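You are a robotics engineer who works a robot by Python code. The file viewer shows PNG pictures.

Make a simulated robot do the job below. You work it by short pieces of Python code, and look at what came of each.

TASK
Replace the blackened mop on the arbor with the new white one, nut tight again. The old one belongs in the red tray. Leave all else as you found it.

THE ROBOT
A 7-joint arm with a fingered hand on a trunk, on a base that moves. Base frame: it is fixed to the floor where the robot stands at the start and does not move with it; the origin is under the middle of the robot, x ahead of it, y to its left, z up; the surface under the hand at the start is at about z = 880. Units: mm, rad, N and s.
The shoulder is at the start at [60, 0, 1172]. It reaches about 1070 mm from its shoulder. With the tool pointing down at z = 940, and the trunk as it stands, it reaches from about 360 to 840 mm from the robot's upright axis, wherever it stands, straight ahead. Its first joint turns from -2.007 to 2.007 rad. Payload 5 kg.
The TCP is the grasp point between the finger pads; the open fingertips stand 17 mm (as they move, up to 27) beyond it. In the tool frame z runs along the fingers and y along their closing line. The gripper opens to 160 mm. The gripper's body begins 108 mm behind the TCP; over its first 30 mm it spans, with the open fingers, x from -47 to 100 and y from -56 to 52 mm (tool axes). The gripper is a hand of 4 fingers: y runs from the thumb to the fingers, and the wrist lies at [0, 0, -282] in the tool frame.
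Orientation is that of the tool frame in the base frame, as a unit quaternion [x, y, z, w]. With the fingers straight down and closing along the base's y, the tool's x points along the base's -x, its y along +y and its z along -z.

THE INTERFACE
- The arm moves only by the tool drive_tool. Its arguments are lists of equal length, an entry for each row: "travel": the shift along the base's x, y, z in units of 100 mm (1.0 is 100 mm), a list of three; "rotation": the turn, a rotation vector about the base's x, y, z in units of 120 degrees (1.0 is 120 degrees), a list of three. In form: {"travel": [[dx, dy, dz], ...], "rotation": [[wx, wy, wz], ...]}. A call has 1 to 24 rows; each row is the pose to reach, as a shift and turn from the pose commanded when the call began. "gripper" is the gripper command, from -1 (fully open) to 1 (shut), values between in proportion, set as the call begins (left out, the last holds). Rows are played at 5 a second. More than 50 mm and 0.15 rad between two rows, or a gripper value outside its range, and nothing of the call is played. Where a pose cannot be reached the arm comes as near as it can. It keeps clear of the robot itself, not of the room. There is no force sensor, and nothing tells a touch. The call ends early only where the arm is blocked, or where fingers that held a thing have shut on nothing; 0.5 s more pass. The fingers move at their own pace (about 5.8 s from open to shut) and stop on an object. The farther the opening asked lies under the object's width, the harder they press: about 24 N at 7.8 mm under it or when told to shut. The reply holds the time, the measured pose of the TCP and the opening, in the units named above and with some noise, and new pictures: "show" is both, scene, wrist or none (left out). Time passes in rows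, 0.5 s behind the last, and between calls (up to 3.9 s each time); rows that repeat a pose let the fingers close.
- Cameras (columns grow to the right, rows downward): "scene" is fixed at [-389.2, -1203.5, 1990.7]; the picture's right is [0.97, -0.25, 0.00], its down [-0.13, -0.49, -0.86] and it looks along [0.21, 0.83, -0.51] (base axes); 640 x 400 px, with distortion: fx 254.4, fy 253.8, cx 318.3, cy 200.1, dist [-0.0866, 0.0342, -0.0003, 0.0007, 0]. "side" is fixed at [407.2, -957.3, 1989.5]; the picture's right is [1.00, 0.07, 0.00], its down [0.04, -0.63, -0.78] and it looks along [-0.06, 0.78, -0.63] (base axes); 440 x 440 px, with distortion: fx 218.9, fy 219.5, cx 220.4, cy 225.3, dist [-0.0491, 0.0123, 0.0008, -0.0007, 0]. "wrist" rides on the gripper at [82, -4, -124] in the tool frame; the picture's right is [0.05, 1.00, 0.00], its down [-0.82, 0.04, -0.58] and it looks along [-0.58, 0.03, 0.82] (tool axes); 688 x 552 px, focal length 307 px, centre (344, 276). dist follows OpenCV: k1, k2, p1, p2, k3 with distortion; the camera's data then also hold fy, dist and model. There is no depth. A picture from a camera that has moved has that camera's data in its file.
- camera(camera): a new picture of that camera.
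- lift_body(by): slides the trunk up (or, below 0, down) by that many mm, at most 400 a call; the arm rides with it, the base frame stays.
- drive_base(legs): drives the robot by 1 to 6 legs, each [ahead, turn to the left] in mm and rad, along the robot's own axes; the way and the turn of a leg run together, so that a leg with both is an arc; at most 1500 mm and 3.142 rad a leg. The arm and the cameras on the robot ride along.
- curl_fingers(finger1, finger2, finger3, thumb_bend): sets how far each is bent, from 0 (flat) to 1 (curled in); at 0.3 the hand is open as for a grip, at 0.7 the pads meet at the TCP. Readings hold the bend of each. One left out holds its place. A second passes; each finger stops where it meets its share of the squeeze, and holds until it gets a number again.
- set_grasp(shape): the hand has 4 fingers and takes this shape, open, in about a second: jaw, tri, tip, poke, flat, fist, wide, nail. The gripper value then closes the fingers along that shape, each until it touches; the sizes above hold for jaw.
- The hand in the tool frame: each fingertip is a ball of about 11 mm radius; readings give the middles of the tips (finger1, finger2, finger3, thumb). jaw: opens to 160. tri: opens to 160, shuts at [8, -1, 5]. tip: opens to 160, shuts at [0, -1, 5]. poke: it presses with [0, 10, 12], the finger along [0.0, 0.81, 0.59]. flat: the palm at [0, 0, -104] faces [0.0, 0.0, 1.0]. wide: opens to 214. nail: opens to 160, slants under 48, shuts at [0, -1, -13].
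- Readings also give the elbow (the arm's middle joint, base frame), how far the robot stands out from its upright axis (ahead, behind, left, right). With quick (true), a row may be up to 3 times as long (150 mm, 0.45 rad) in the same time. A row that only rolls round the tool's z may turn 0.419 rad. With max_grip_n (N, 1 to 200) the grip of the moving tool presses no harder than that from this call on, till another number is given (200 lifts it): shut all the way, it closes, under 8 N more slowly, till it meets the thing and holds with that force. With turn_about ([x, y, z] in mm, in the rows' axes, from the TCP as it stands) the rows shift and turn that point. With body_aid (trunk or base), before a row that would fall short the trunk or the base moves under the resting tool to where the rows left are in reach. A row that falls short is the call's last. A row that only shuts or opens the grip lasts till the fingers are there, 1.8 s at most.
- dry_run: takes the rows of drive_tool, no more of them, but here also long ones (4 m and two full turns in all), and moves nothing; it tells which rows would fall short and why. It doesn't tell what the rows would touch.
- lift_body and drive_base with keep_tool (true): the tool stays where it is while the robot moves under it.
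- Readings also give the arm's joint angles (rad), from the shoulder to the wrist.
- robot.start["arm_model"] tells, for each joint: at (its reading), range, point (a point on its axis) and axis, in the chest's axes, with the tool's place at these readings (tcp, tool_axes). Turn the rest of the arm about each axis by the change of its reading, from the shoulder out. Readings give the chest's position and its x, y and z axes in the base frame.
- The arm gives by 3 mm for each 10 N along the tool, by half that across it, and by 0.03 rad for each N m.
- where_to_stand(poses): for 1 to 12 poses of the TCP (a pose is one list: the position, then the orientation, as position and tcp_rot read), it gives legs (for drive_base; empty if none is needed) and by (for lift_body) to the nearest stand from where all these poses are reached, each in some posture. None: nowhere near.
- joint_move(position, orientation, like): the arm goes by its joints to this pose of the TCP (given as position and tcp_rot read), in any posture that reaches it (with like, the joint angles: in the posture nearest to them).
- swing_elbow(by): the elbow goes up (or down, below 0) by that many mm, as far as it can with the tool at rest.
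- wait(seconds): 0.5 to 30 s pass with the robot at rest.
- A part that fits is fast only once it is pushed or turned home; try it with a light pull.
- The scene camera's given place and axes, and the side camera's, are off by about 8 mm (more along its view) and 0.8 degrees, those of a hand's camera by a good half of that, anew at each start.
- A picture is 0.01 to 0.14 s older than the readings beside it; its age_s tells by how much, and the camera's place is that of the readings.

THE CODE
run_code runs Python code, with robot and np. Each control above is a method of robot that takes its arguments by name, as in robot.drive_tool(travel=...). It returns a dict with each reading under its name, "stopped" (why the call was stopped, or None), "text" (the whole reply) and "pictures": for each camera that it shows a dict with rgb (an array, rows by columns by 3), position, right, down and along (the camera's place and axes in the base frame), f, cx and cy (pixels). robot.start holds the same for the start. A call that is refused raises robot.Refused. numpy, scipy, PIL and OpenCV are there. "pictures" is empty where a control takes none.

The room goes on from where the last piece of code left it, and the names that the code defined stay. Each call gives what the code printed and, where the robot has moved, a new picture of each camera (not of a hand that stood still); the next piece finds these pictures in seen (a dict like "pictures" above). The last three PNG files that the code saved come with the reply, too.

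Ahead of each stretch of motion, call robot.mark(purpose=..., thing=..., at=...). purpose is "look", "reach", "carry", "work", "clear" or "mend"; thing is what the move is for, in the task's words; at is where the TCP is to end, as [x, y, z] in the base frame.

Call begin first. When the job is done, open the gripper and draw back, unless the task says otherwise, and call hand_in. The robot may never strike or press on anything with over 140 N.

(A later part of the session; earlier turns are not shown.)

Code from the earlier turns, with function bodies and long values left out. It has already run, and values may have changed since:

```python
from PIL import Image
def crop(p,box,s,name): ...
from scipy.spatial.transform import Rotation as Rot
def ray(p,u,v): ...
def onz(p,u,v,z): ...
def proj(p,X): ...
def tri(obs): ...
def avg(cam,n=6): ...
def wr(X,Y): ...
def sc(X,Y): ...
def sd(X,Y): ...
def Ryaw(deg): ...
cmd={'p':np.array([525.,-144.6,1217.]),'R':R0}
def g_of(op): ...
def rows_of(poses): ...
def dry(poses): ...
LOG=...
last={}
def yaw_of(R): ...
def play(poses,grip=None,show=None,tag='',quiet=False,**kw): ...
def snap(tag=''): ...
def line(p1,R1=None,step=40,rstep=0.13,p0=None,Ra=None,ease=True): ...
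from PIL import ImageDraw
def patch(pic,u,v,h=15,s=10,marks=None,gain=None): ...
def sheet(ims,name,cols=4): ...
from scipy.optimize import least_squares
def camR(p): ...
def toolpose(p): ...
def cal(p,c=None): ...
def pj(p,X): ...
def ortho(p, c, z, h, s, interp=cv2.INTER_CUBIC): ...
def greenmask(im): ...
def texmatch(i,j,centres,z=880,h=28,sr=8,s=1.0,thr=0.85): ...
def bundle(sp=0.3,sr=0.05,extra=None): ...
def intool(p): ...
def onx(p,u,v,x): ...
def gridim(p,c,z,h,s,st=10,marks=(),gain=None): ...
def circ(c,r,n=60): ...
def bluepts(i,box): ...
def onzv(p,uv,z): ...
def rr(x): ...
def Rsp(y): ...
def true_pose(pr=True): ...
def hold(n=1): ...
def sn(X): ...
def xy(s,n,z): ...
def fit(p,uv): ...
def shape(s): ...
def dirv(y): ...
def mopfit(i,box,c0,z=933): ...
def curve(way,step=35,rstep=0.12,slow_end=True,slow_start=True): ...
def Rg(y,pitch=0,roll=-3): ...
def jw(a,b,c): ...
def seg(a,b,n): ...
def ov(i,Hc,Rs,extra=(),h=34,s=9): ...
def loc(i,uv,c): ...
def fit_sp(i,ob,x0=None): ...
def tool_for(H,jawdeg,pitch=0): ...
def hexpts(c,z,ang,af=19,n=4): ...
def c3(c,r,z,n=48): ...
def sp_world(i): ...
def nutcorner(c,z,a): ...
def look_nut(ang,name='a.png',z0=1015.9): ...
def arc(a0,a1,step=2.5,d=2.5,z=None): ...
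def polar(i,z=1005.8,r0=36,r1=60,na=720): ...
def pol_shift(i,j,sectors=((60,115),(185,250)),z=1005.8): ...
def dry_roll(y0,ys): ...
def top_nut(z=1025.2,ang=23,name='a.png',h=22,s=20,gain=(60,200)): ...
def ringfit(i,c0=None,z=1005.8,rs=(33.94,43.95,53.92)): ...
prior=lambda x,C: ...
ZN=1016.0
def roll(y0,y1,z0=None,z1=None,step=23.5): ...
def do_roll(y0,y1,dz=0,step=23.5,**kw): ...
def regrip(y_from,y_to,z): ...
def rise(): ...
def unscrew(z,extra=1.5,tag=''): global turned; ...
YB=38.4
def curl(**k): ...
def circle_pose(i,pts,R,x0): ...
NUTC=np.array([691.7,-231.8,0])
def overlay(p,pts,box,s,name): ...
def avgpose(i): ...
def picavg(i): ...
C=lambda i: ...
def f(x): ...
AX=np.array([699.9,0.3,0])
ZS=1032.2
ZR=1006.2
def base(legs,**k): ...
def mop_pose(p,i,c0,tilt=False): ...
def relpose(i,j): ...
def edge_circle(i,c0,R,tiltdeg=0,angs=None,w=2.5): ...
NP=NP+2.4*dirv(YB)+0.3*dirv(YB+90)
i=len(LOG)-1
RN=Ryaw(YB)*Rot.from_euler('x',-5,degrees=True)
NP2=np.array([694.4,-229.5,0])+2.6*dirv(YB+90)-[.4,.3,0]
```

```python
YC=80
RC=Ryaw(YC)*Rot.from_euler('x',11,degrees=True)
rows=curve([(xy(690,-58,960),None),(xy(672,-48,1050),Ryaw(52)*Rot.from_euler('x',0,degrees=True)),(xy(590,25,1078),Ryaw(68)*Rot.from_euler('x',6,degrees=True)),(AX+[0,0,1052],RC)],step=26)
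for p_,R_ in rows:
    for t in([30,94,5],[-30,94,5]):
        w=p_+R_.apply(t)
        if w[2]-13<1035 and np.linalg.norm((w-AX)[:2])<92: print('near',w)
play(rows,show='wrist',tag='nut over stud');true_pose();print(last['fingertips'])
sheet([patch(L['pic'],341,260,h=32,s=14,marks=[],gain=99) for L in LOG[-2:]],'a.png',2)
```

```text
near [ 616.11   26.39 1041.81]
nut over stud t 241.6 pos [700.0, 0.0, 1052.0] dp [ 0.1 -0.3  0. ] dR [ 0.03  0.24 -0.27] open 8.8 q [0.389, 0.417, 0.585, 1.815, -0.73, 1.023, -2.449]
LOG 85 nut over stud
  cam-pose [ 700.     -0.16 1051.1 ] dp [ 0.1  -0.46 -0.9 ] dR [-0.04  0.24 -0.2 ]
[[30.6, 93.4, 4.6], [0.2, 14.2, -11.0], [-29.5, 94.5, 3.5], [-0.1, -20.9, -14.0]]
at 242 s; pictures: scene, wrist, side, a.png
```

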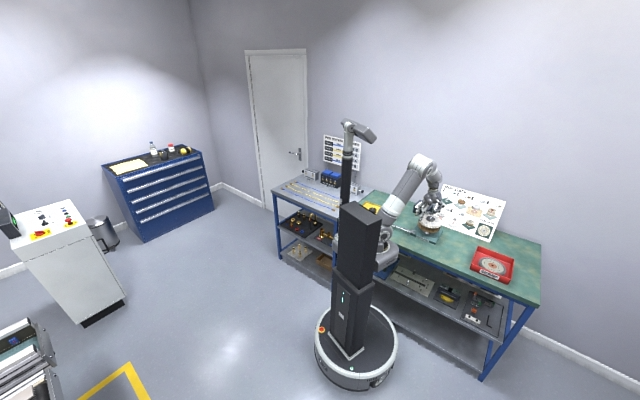

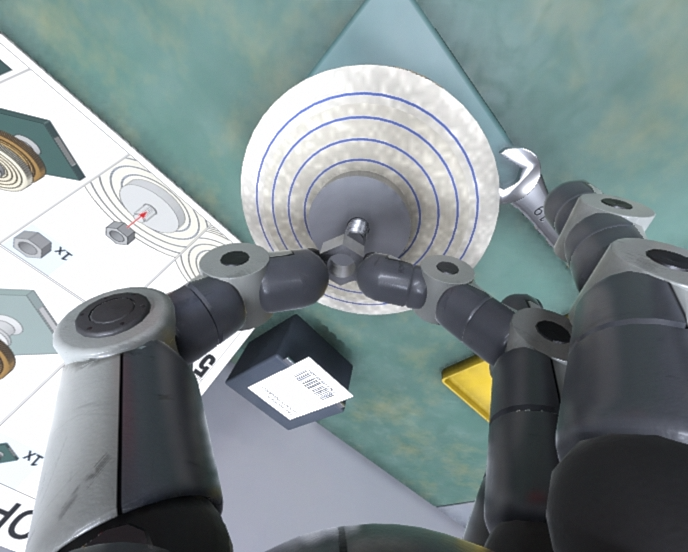

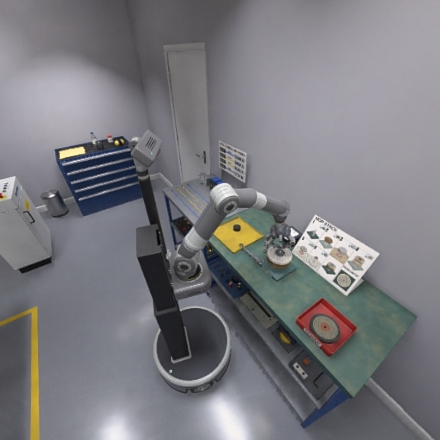

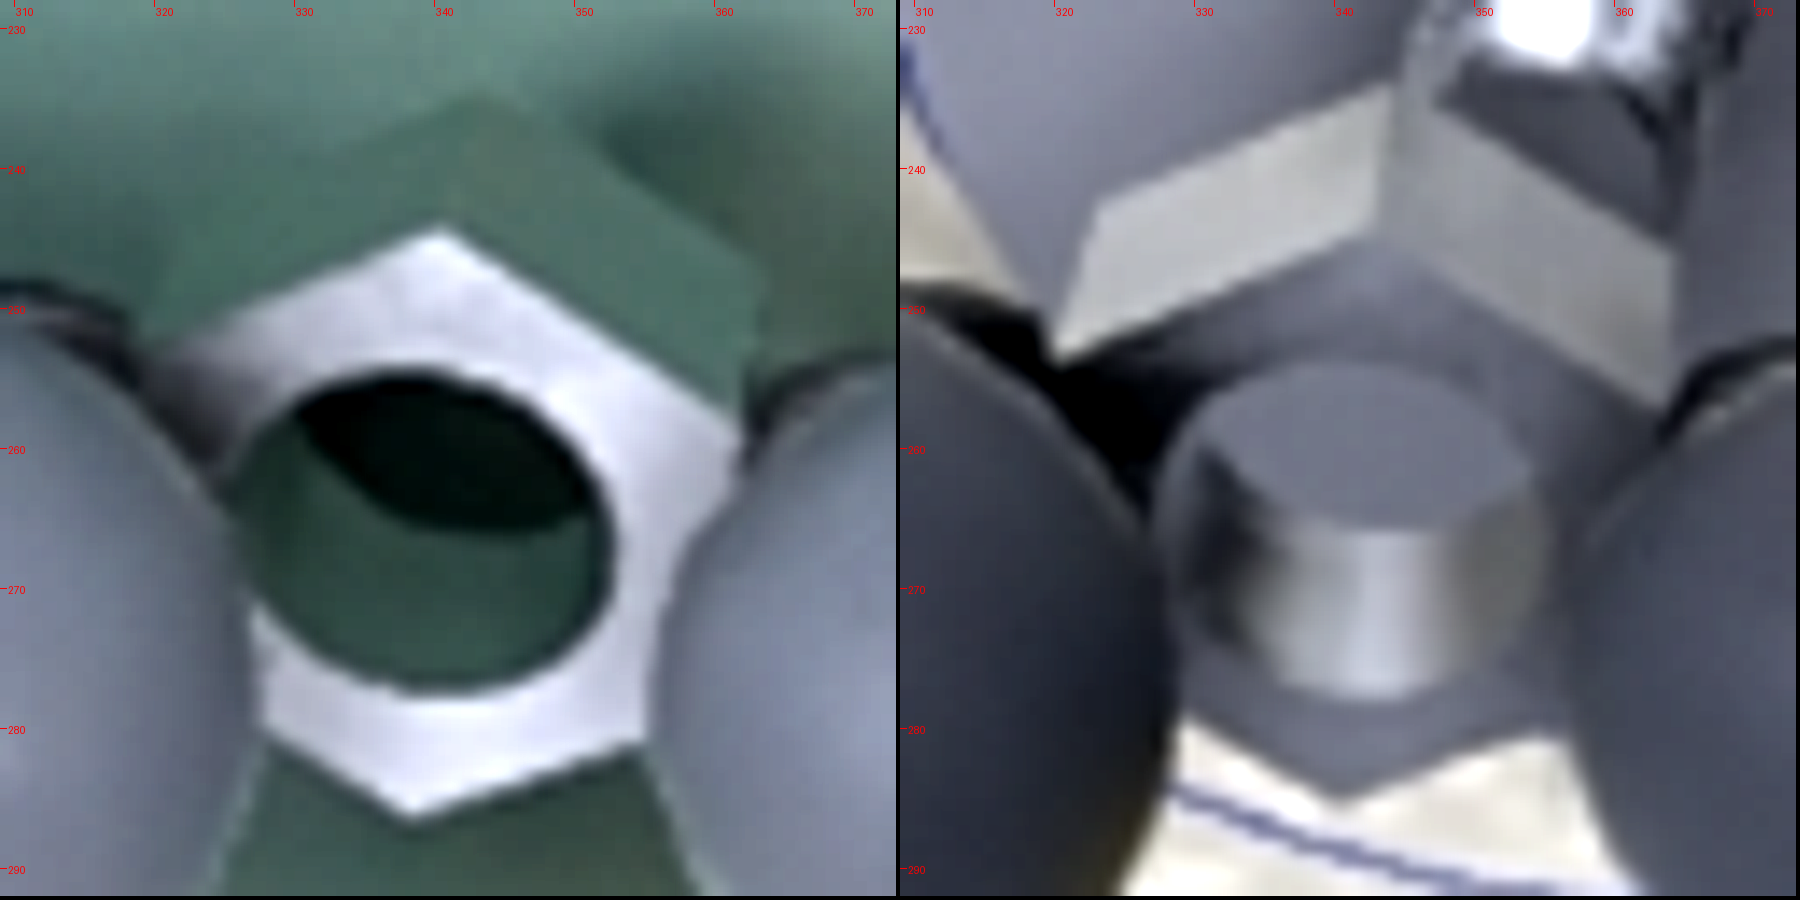

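```python
def nutfit(i,ob,rc=10.97,hh=9.0,x0=(0,-2,-8,0,0,0),fixrot=None,fith=False):
    q=intool(LOG[i]['pic'])
    def f(x):
        R=Rot.from_euler('xyz',x[3:6],degrees=True);h=x[6] if fith else hh
        r=[pj(q,x[:3]+R.apply([rc*np.cos(np.radians(a)),rc*np.sin(np.radians(a)),h*b]))-uv for a,b,uv in ob]
        if fixrot is not None: r.append((x[3:5]-fixrot)*10)
        return np.concatenate(r)
    s=least_squares(f,list(x0)+([9] if fith else []));print(i,'nut',s.x,np.abs(s.fun).max().round(2));return s.x
ob35=[(0,0,(351.3,250.8)),(60,0,(372.2,262.8)),(120,0,(369.8,283)),(180,0,(348.5,291.8)),(240,0,(328,281.5)),(300,0,(329,261)),(0,1,(351,239.7))]
nutfit(35,ob35,fixrot=np.zeros(2),fith=True);q=intool(LOG[35]['pic']);print('stud',onz(q,350.7,281.5,avgpose(35)[0][2]-ZS),avgpose(35)[0])
ob81=[(0,0,(343.9,248.3)),(60,0,(365.8,260.4)),(120,0,(363.5,281.7)),(180,0,(341.8,290.6)),(240,0,(320.5,279.6)),(300,0,(320.9,258.8)),(0,1,(344,238.1))]
nutfit(81,ob81,fixrot=np.zeros(2),fith=True);print(avgpose(81)[0])
ob85=[(0,0,(342.6,244)),(0,1,(344.2,233.4)),(60,0,(363.9,257.4)),(60,1,(364.3,246)),(300,0,(319.6,254.2)),(300,1,(323,242.8)),(180,0,(340.3,285.5))]
nutfit(85,ob85,fith=True)
m=mop_pose(C(85),85,AX+[0,0,ZR])
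```

```text
35 nut [-0.86  1.38 -8.93  0.   -0.   -0.15  9.97] 0.32
stud [ -0.01   1.59 -16.98] [ 701.3     1.95 1015.22]
81 nut [  1.98  -1.89 -11.86  -0.    -0.    -0.18   8.81] 0.2
[ 692.7  -228.58  882.97]
85 nut [ 1.93 -2.52 -8.44 -4.2   0.68 -0.32  9.65] 0.44
mop [ 700.21    0.08 1005.8 ] [] 3301 0.055
at 242 s; pictures: none, as the robot has not moved
```

```python
NB=np.array([1.4,-1.8,2.1]);TN=Rot.from_euler('x',4.2,degrees=True)
def nutpose(zb,y=YC,d=(0,0,0),T=None):
    R=Ryaw(y)*(TN if T is None else T);return AX+d+[0,0,zb]-R.apply(NB),R
play(line(*nutpose(1034,d=[-.2,.2,0]),step=5,rstep=.04),show='wrist',tag='nut above stud');true_pose();print(last['fingertips'])
def nut_check(tag=''):
    i=len(LOG)-1;p=C(i);m=mop_pose(p,i,AX+[0,0,ZR]);tp,tR=avgpose(i);st=m+[-.4,0,26]
    print('nut bottom - stud top',tp+tR.apply(NB)-st)
    return sheet([patch(p,342,260,h=32,s=14,marks=[],gain=99),patch(p,342,260,h=32,s=14,marks=pj(p,c3(st,5,st[2],24)),gain=99)],'a.png',2)
nut_check()
```

```text
nut above stud t 243.1 pos [698.3, 1.8, 1036.5] dp [ 0.3 -0.4  0.5] dR [-0.03  0.05 -0.23] open 8.8 q [0.408, 0.499, 0.595, 1.735, -0.695, 1.126, -2.557]
LOG 86 nut above stud
  cam-pose [ 698.14    2.83 1035.81] dp [ 0.11  0.61 -0.15] dR [ 0.    0.06 -0.17]
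[[30.6, 93.4, 4.6], [0.2, 14.2, -11.0], [-29.5, 94.5, 3.5], [-0.1, -20.9, -14.0]]
mop [ 699.91    0.25 1006.18] [] 4015 0.055
nut bottom - stud top [0.38 0.34 2.02]
at 243 s; pictures: scene, wrist, side, a.png
```

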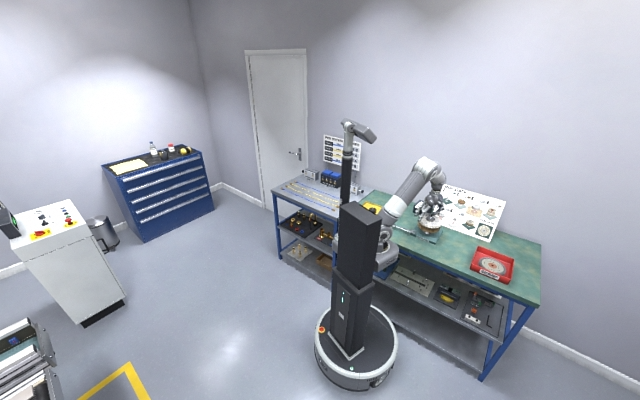

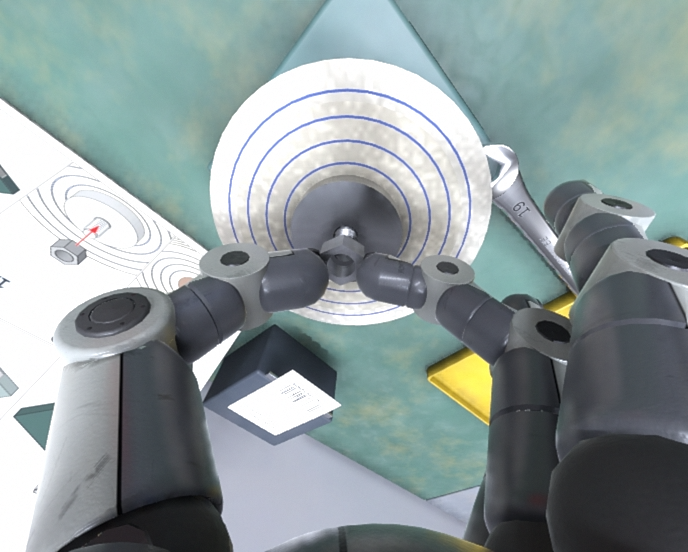

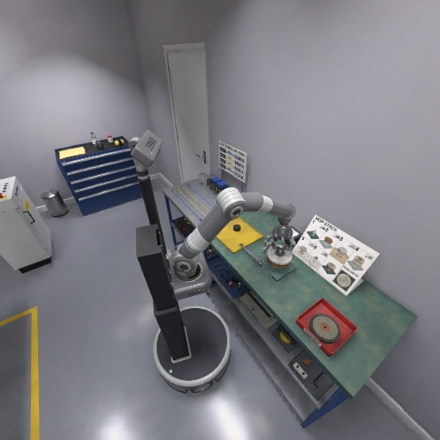

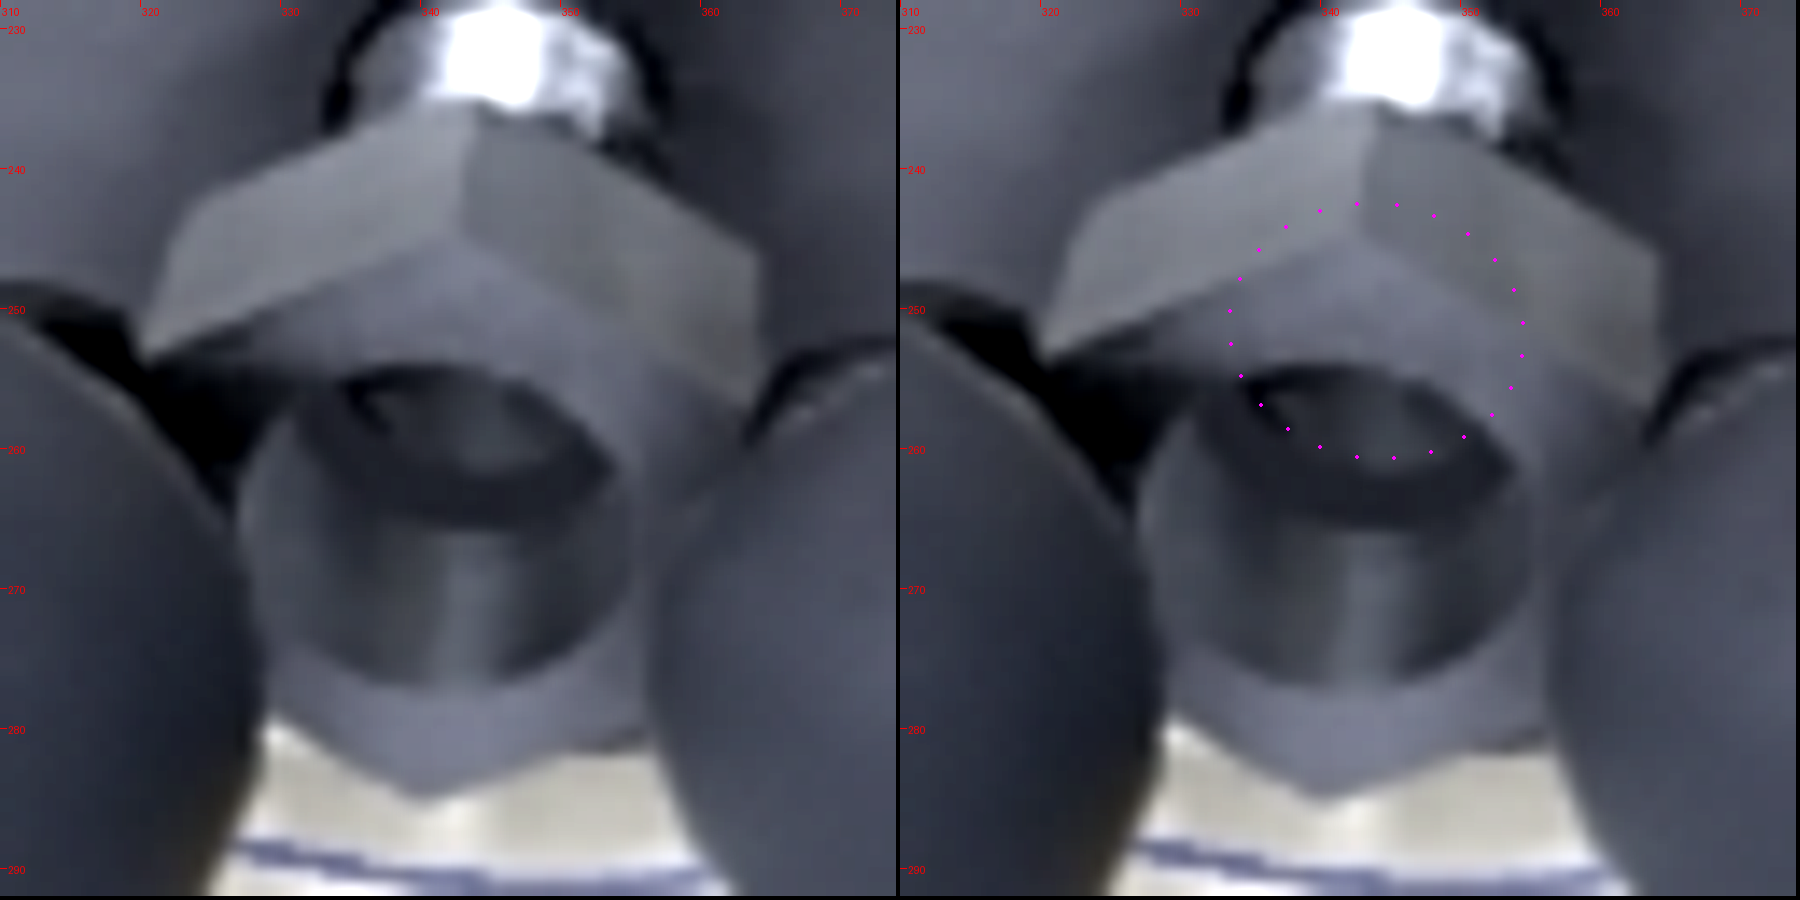

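```python
dN=[-.4,.2,0]
play([nutpose(z,d=dN) for z in(1032.5,1031,1029,1026.5)],show='wrist',tag='nut entering');tp,_=true_pose();nut_check()
if abs((tp[2]+last['position'][2])/2-cmd['p'][2])<1.8:
    play([nutpose(z,d=dN) for z in(1024,1021.5,1019.5)],show='wrist',tag='nut at thread');true_pose();nut_check()
print(last['fingertips'])
```

```text
nut entering t 244.3 pos [698.1, 1.3, 1027.9] dp [ 0.3 -0.9 -0.6] dR [-0.03  0.05 -0.23] open 8.8 q [0.405, 0.508, 0.592, 1.744, -0.696, 1.107, -2.543]
LOG 87 nut entering
  cam-pose [ 698.54    1.8  1027.63] dp [ 0.72 -0.42 -0.84] dR [-0.05  0.11 -0.25]
mop [ 700.33   -0.05 1005.74] [] 4269 0.054
nut bottom - stud top [ 0.06 -0.13 -5.94]
nut at thread t 245.1 pos [698.5, 1.8, 1023.5] dp [ 0.7 -0.4  2. ] dR [-0.03  0.05 -0.16] open 8.8 q [0.401, 0.515, 0.588, 1.749, -0.7, 1.093, -2.532]
LOG 88 nut at thread
  cam-pose [ 698.56    2.47 1022.72] dp [0.74 0.25 1.26] dR [ 0.06  0.   -0.17]
mop [ 700.4     0.27 1005.92] [] 4561 0.053
nut bottom - stud top [  0.21   0.14 -10.78]
[[30.6, 93.4, 4.6], [0.2, 14.2, -11.0], [-29.5, 94.5, 3.5], [0.7, -20.1, -14.1]]
at 245 s; pictures: scene, wrist, side, a.png
```

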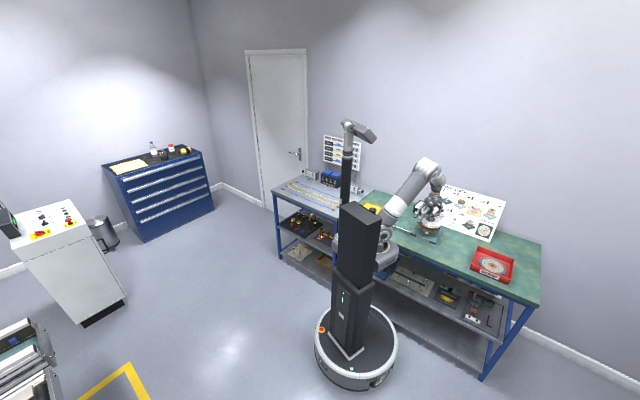

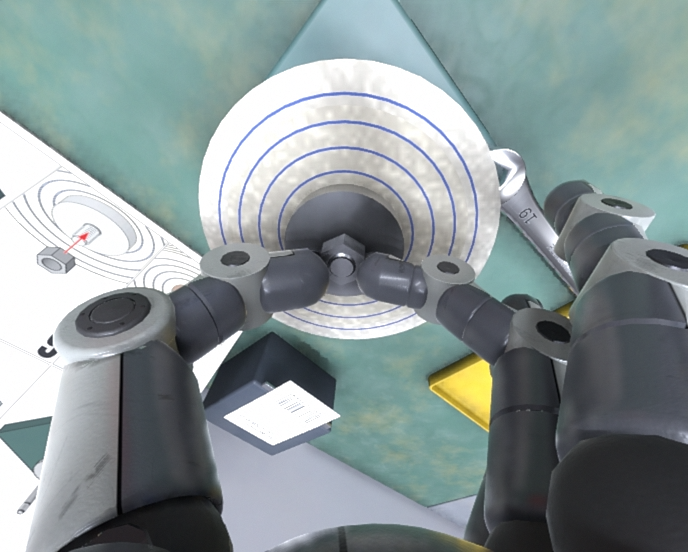

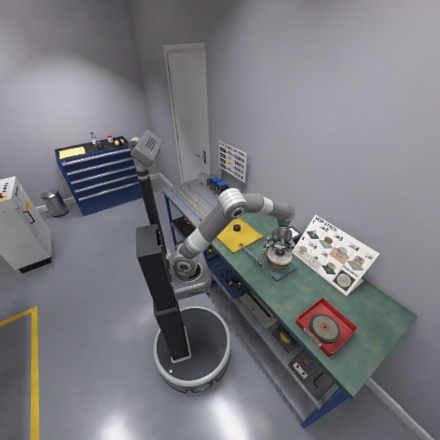

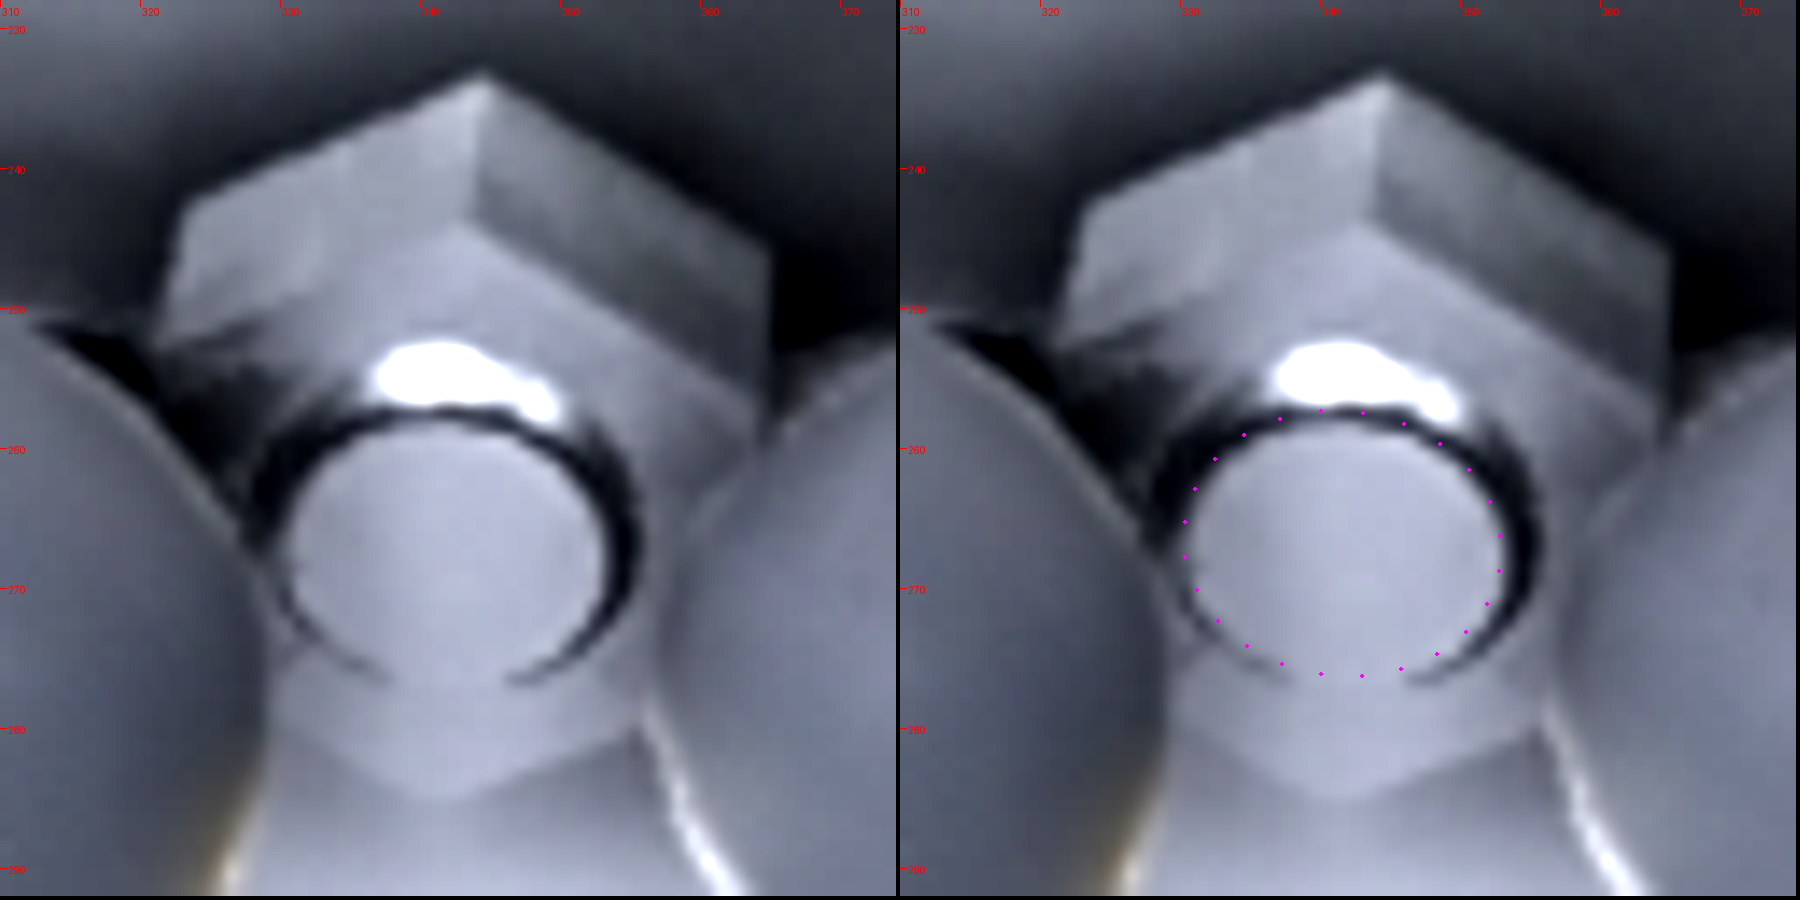

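```python
print(last['joints allow a turn about the tool\'s z of'])
robot.mark(purpose='work',thing='nut',at=(AX+[0,0,1016]).tolist())
rows=[]
for k in range(1,9):
    y=YC-7.5*k;rows.append(nutpose(1019.5-1.75*7.5*k/360,y,dN,Rot.from_euler('x',4.2*(1-k/8),degrees=True)))
play(rows,tag='start thread')
y0=YC-60;ys=np.r_[y0-np.cumsum([12]+[22]*9+[10])]
T=[((nutpose(1019.5-1.75*(YC-y)/360,y,dN,Rot.identity())[0]-cmd['p'])/100).tolist() for y in ys];Wv=[[0,0,float((y-y0)/120)] for y in ys]
try:
    r=robot.drive_tool(travel=T,rotation=Wv,show='wrist');last.clear();last.update(r)
    print(r['stopped']);cmd['p'],cmd['R']=nutpose(1019.5-1.75*(YC-ys[-1])/360,ys[-1],dN,Rot.identity());snap('on1')
except robot.Refused as e:
    print('refused',e)
    play([nutpose(1019.5-1.75*(YC-y)/360,y,dN,Rot.identity()) for y in np.linspace(y0,-90,14)[1:]])
    play([nutpose(1019.5-1.75*(YC-y)/360,y,dN,Rot.identity()) for y in np.linspace(-90,ys[-1],14)[1:]],show='wrist',tag='on1')
print(ys[-1],last['joints allow a turn about the tool\'s z of'],last['joint angles'],last['fingertips']);true_pose();nut_check()
```

```text
[6.283, -0.524]
start thread t 247.1 pos [699.8, 2.3, 1021.2] dp [-0.4 -0.4 -0.1] dR [ 0.11  0.02 -0.3 ] open 9.9 q [0.269, 0.524, 0.394, 1.677, -0.546, 1.159, -1.655]
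None
LOG 89 on1
-200 [2.793, -5.411] [-0.34, 0.515, -0.405, 1.698, -0.075, 1.141, 1.838] [[30.6, 93.4, 4.6], [-0.9, 14.7, -11.1], [-29.4, 95.4, 4.2], [0.1, -20.0, -15.2]]
  cam-pose [ 696.49   -0.93 1022.23] dp [-1.08 -0.22  1.99] dR [ 0.02 -0.28 -0.59]
mop [ 700.09   -0.45 1006.  ] [] 3779 0.051
nut bottom - stud top [  0.16   0.28 -12.28]
at 250 s; pictures: scene, wrist, side, a.png
```

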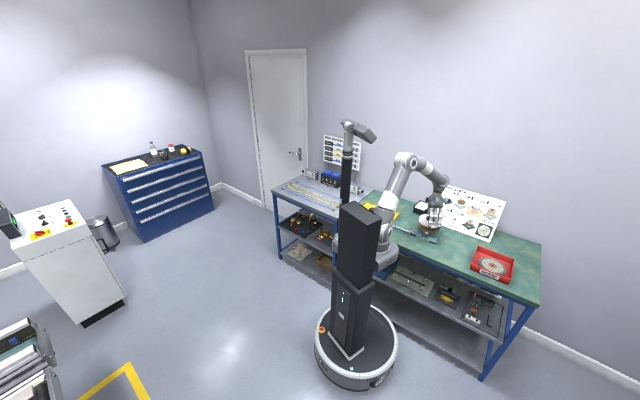

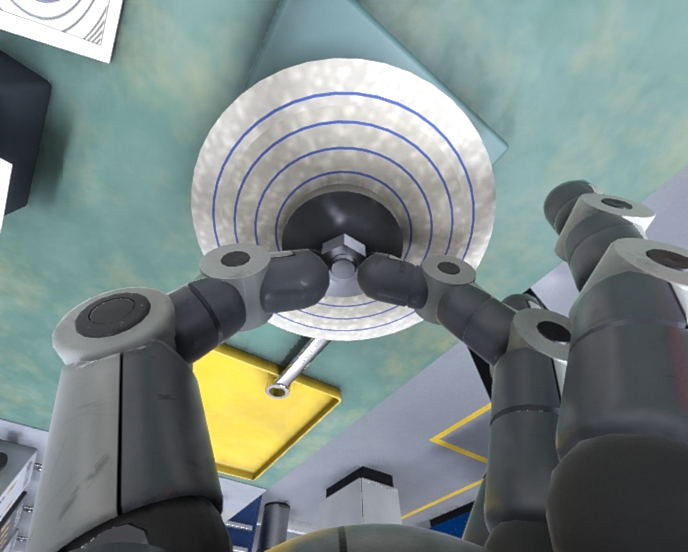

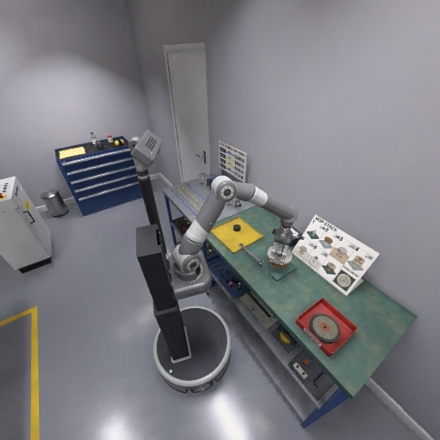

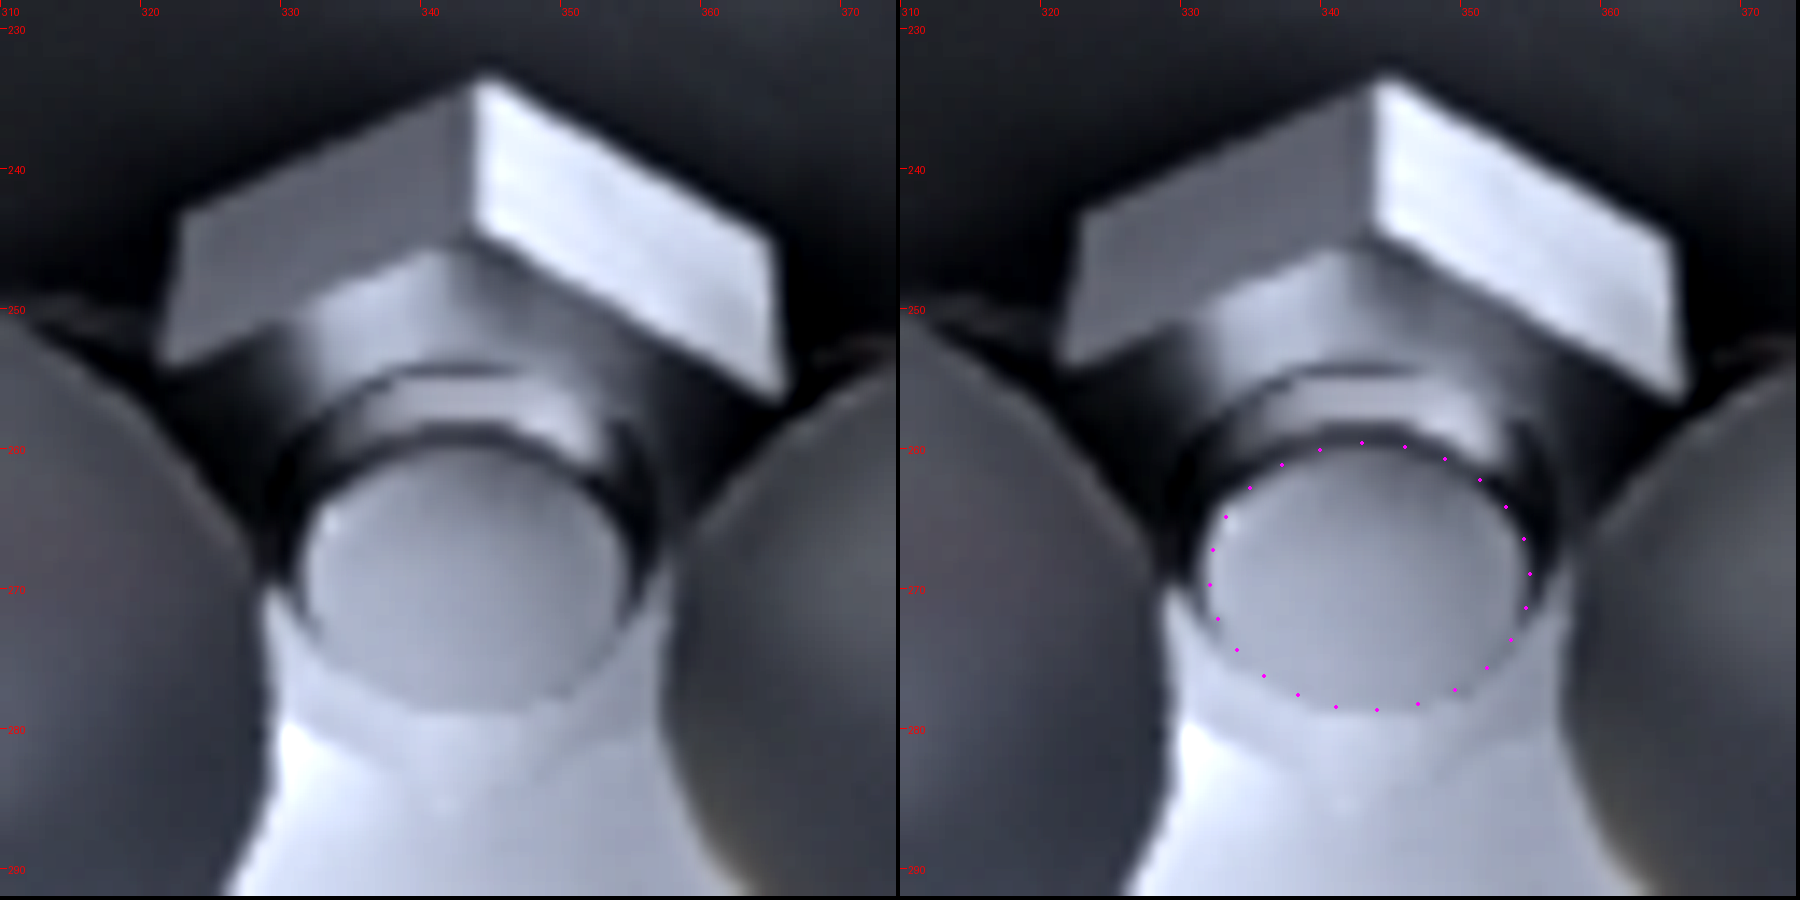

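```python
print(NB,TN.as_rotvec(degrees=True),YC,ZN)
snap('resume'); true_pose(); top_nut(1033,40)
```

```text
[ 1.4 -1.8  2.1] [4.2 0.  0. ] 80 1016.0
LOG 90 resume
  cam-pose [ 696.49   -0.93 1022.23] dp [-1.08 -0.22  1.99] dR [ 0.02 -0.28 -0.59]
at 250 s; pictures: a.png
```

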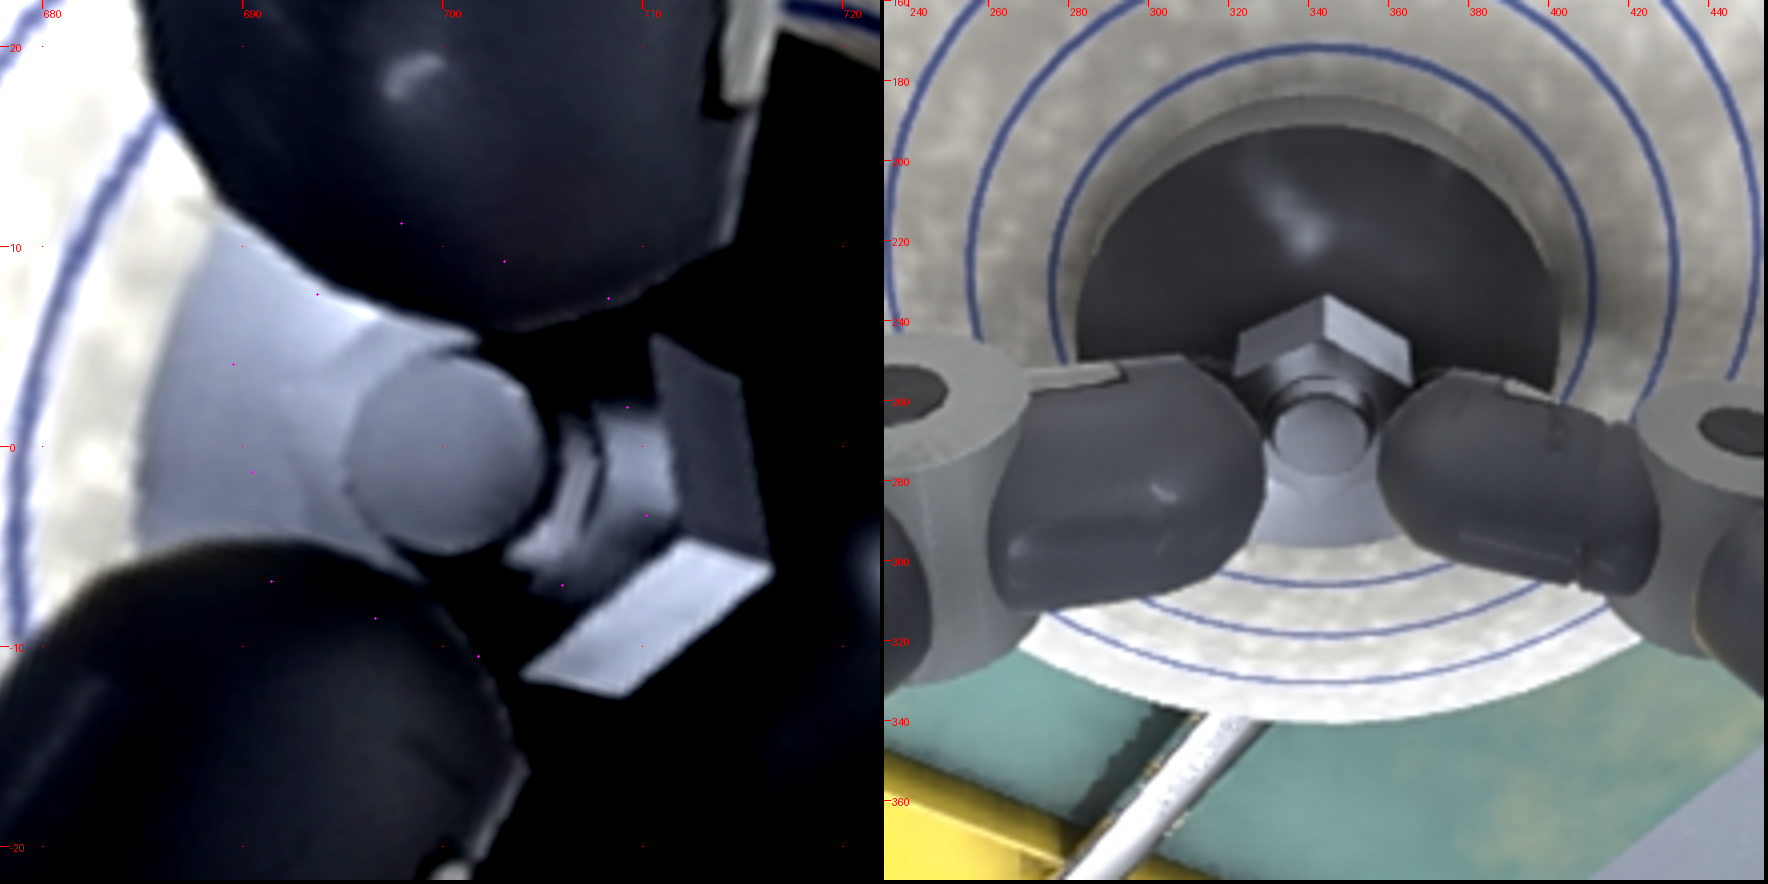

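```python
ys=np.linspace(-200,-340,8)[1:]
r=robot.dry_run(travel=[[0,0,0]]*7,rotation=[[0,0,float((y+200)/120)] for y in ys]);print(r['text'])
ps=avg('scene');pd=avg('side')
us=pj(ps,AX+[0,0,1020]);ud=pj(pd,AX+[0,0,1020])
sheet([patch(ps,*us,h=70,s=6,marks=[]),patch(pd,*ud,h=70,s=6,marks=[])],'a.png',2)
```

```text
every row is in reach
fingertips at the last pose, as now bent (base frame): [[638.0, 77.0, 1015.0], [693.0, 13.0, 1031.0], [694.0, 98.0, 1016.0], [705.0, -20.0, 1035.0]]
at 250 s; pictures: scene, wrist, side, a.png
```

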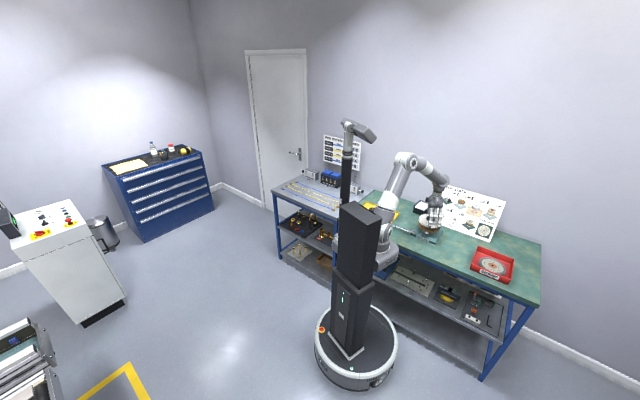

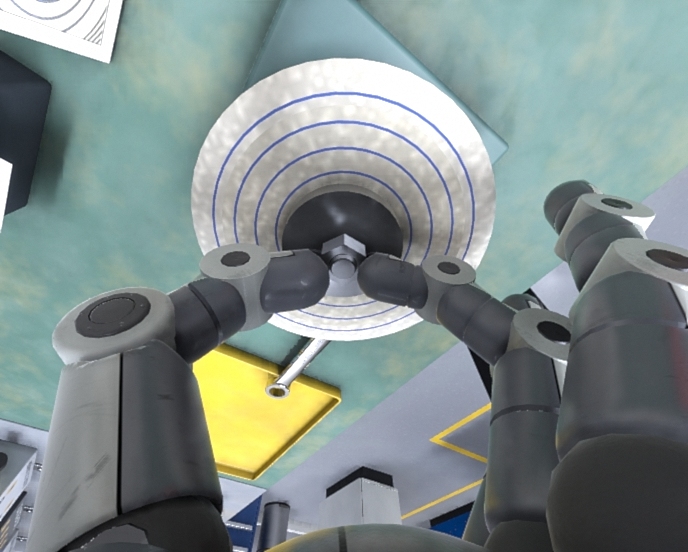

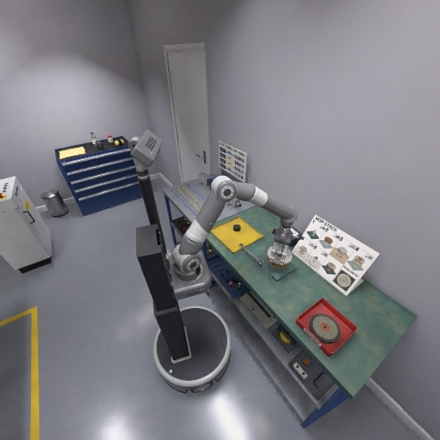

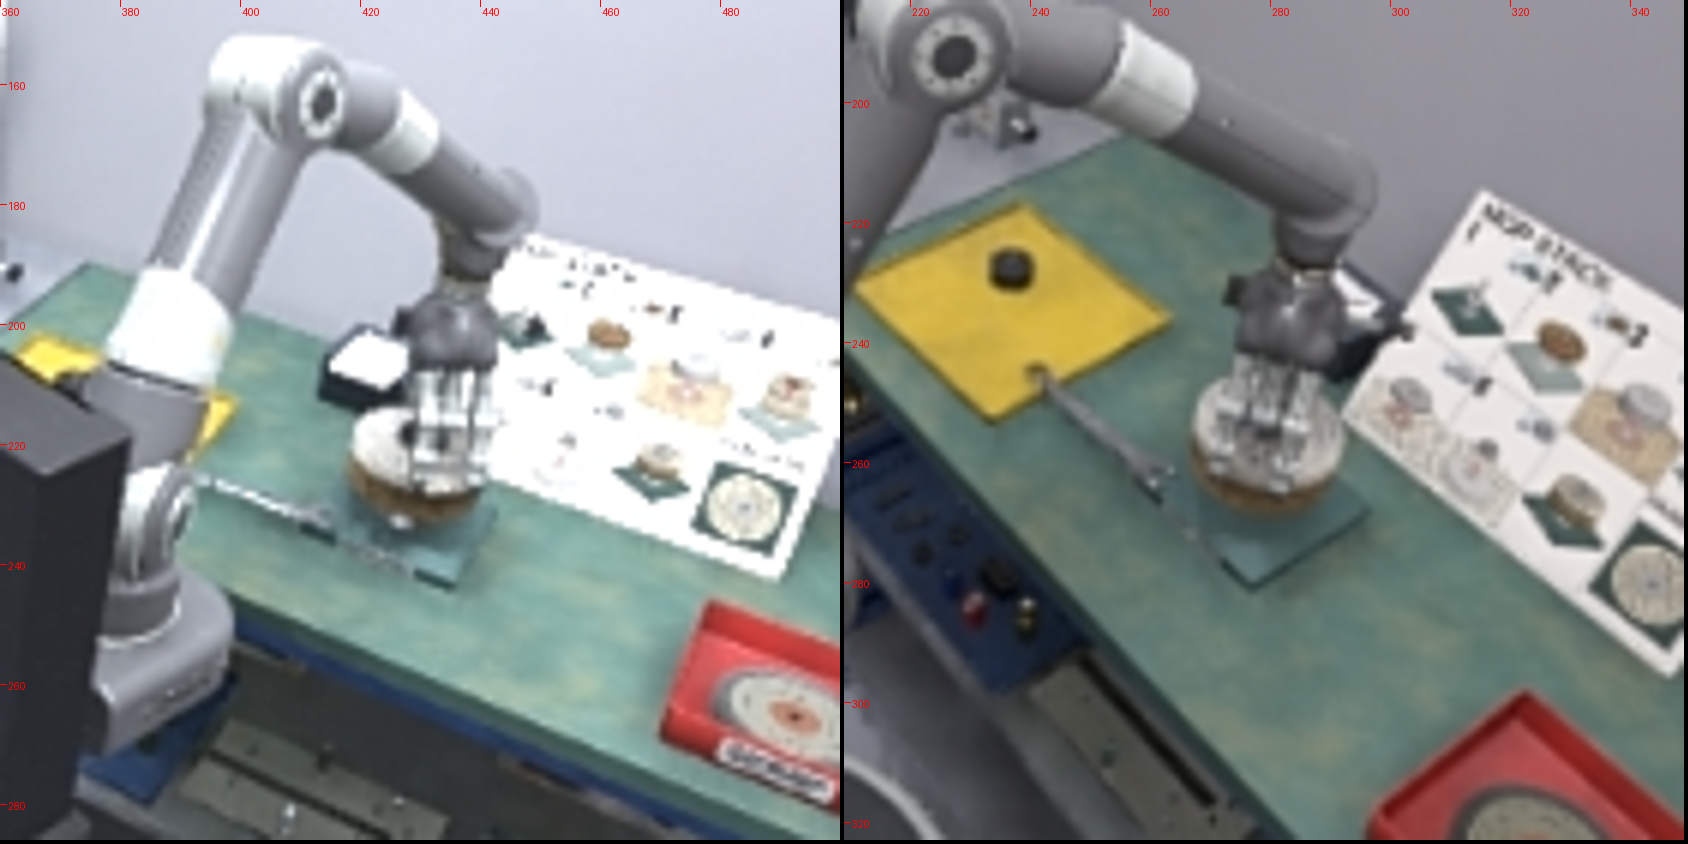

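```python
Xp=onz(pd,(338,258),980) if False else None
ims=[]
for i in range(0,len(LOG),3):
    im=Image.fromarray(LOG[i]['pic']['rgb']).resize((310,248));ImageDraw.Draw(im).text((4,4),f"{i} {LOG[i]['tag']}",fill='red');ims.append(im)
sheet(ims,'a.png',6)
```

```text
at 250 s; pictures: a.png
```

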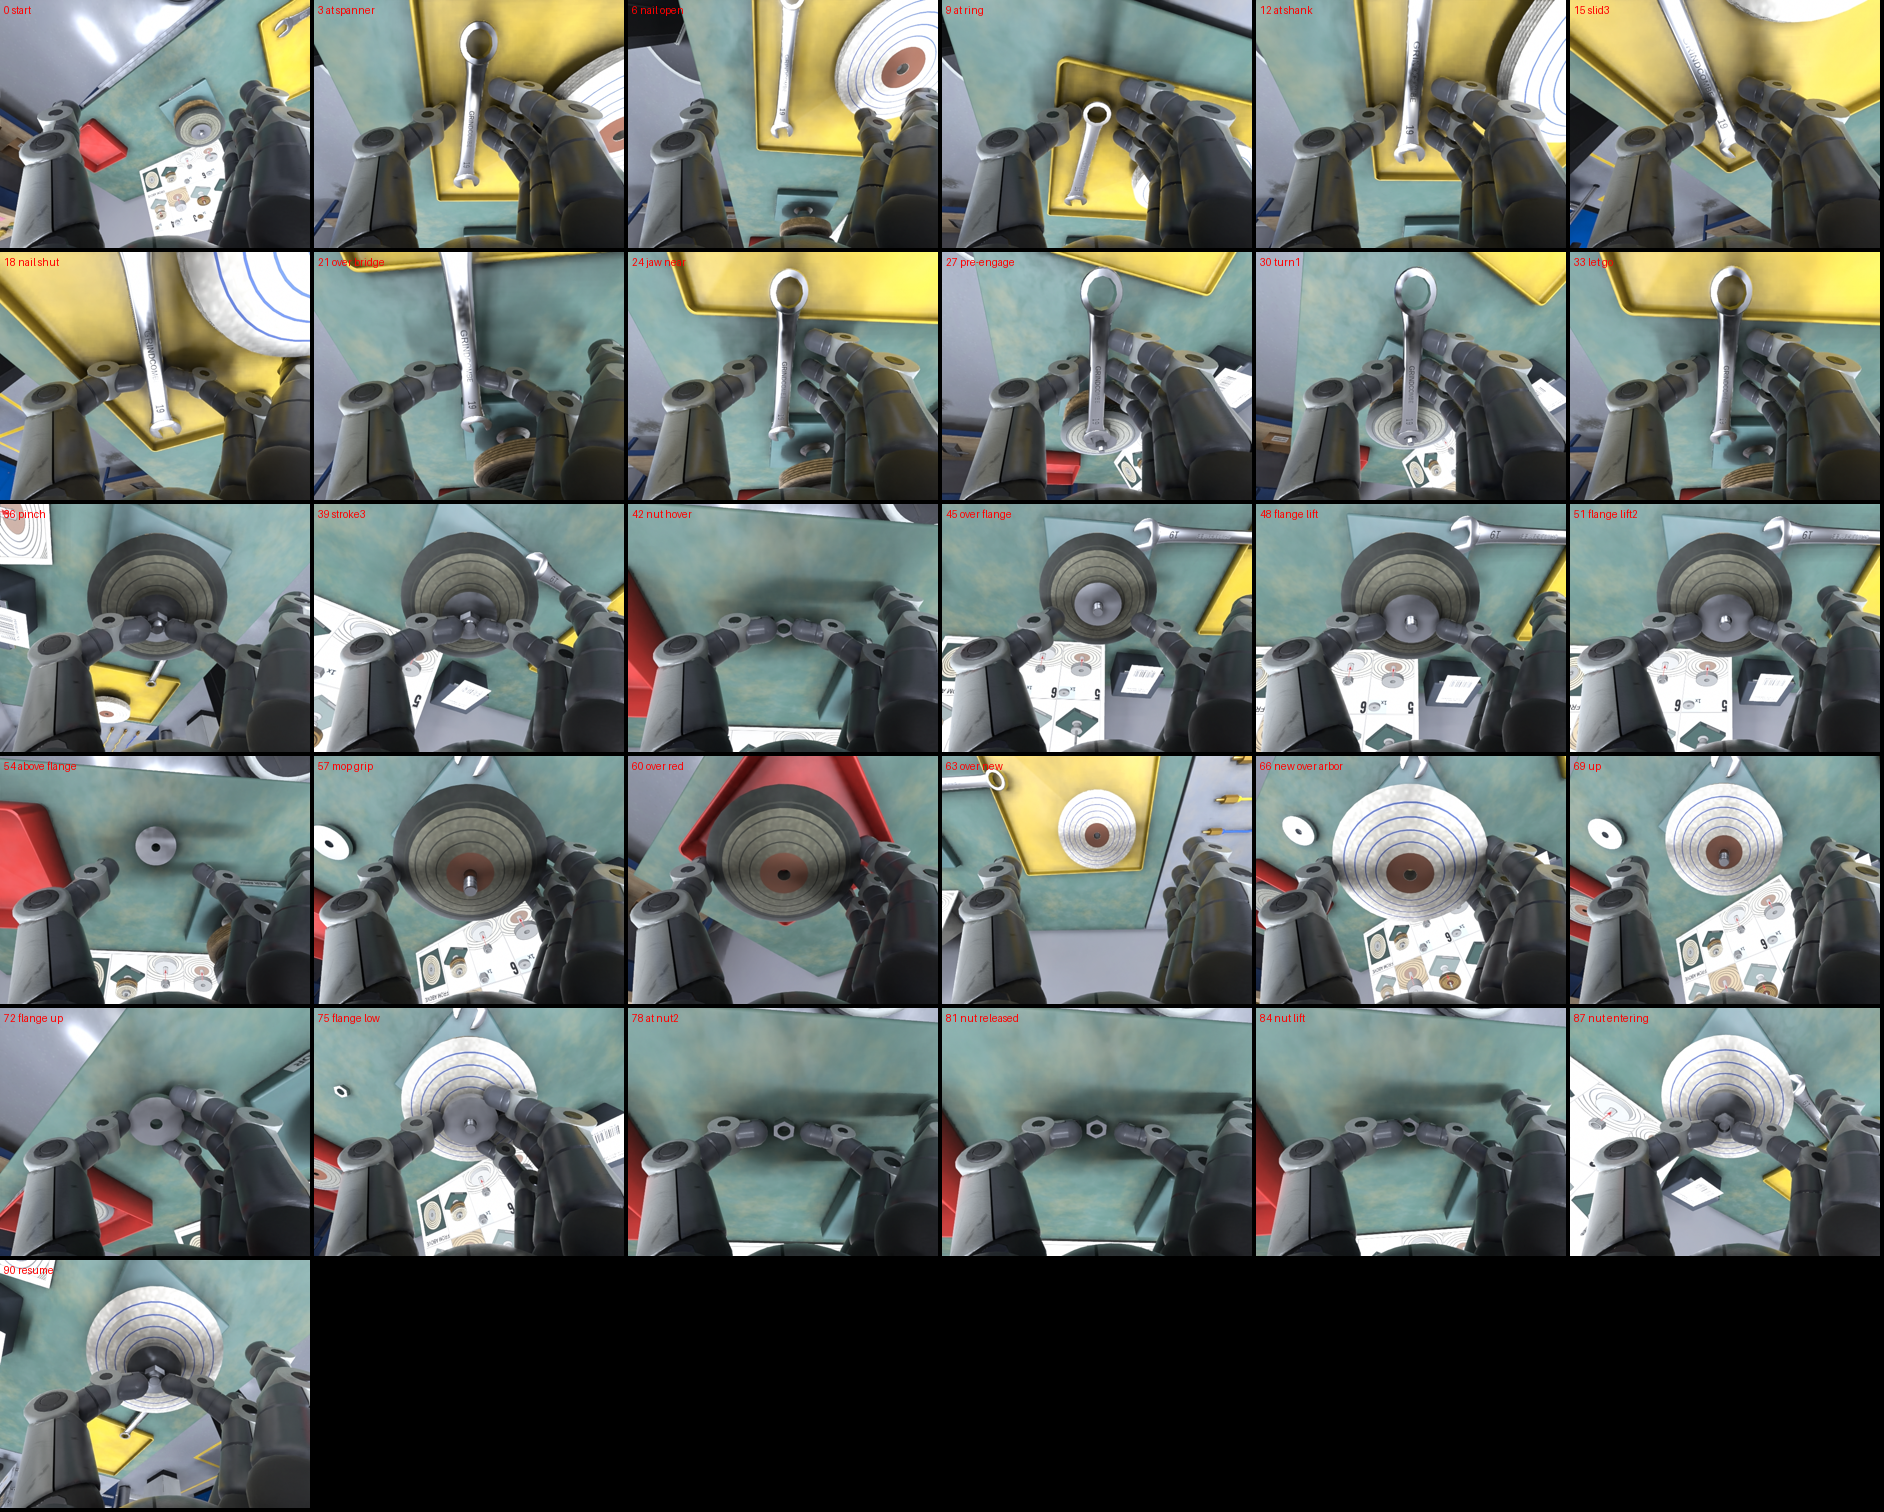

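```python
a=Image.fromarray(LOG[69]['pic']['rgb']).crop((220,230,560,540)).rotate(160,Image.BICUBIC,expand=True);a=a.resize((int(a.width*2.2),int(a.height*2.2)),Image.BICUBIC)
b=Image.fromarray(LOG[0]['pic']['rgb']).crop((290,310,520,540)).resize((690,690),Image.BICUBIC).rotate(160,Image.BICUBIC,expand=True)
sheet([a,b],'a.png',2)
sheet([patch(LOG[54]['pic'],570,285,h=60,s=7,marks=[]).rotate(180),patch(LOG[72]['pic'],628,140,h=60,s=7,marks=[]).rotate(135)],'b.png',2)
```

```text
at 250 s; pictures: a.png, b.png
```

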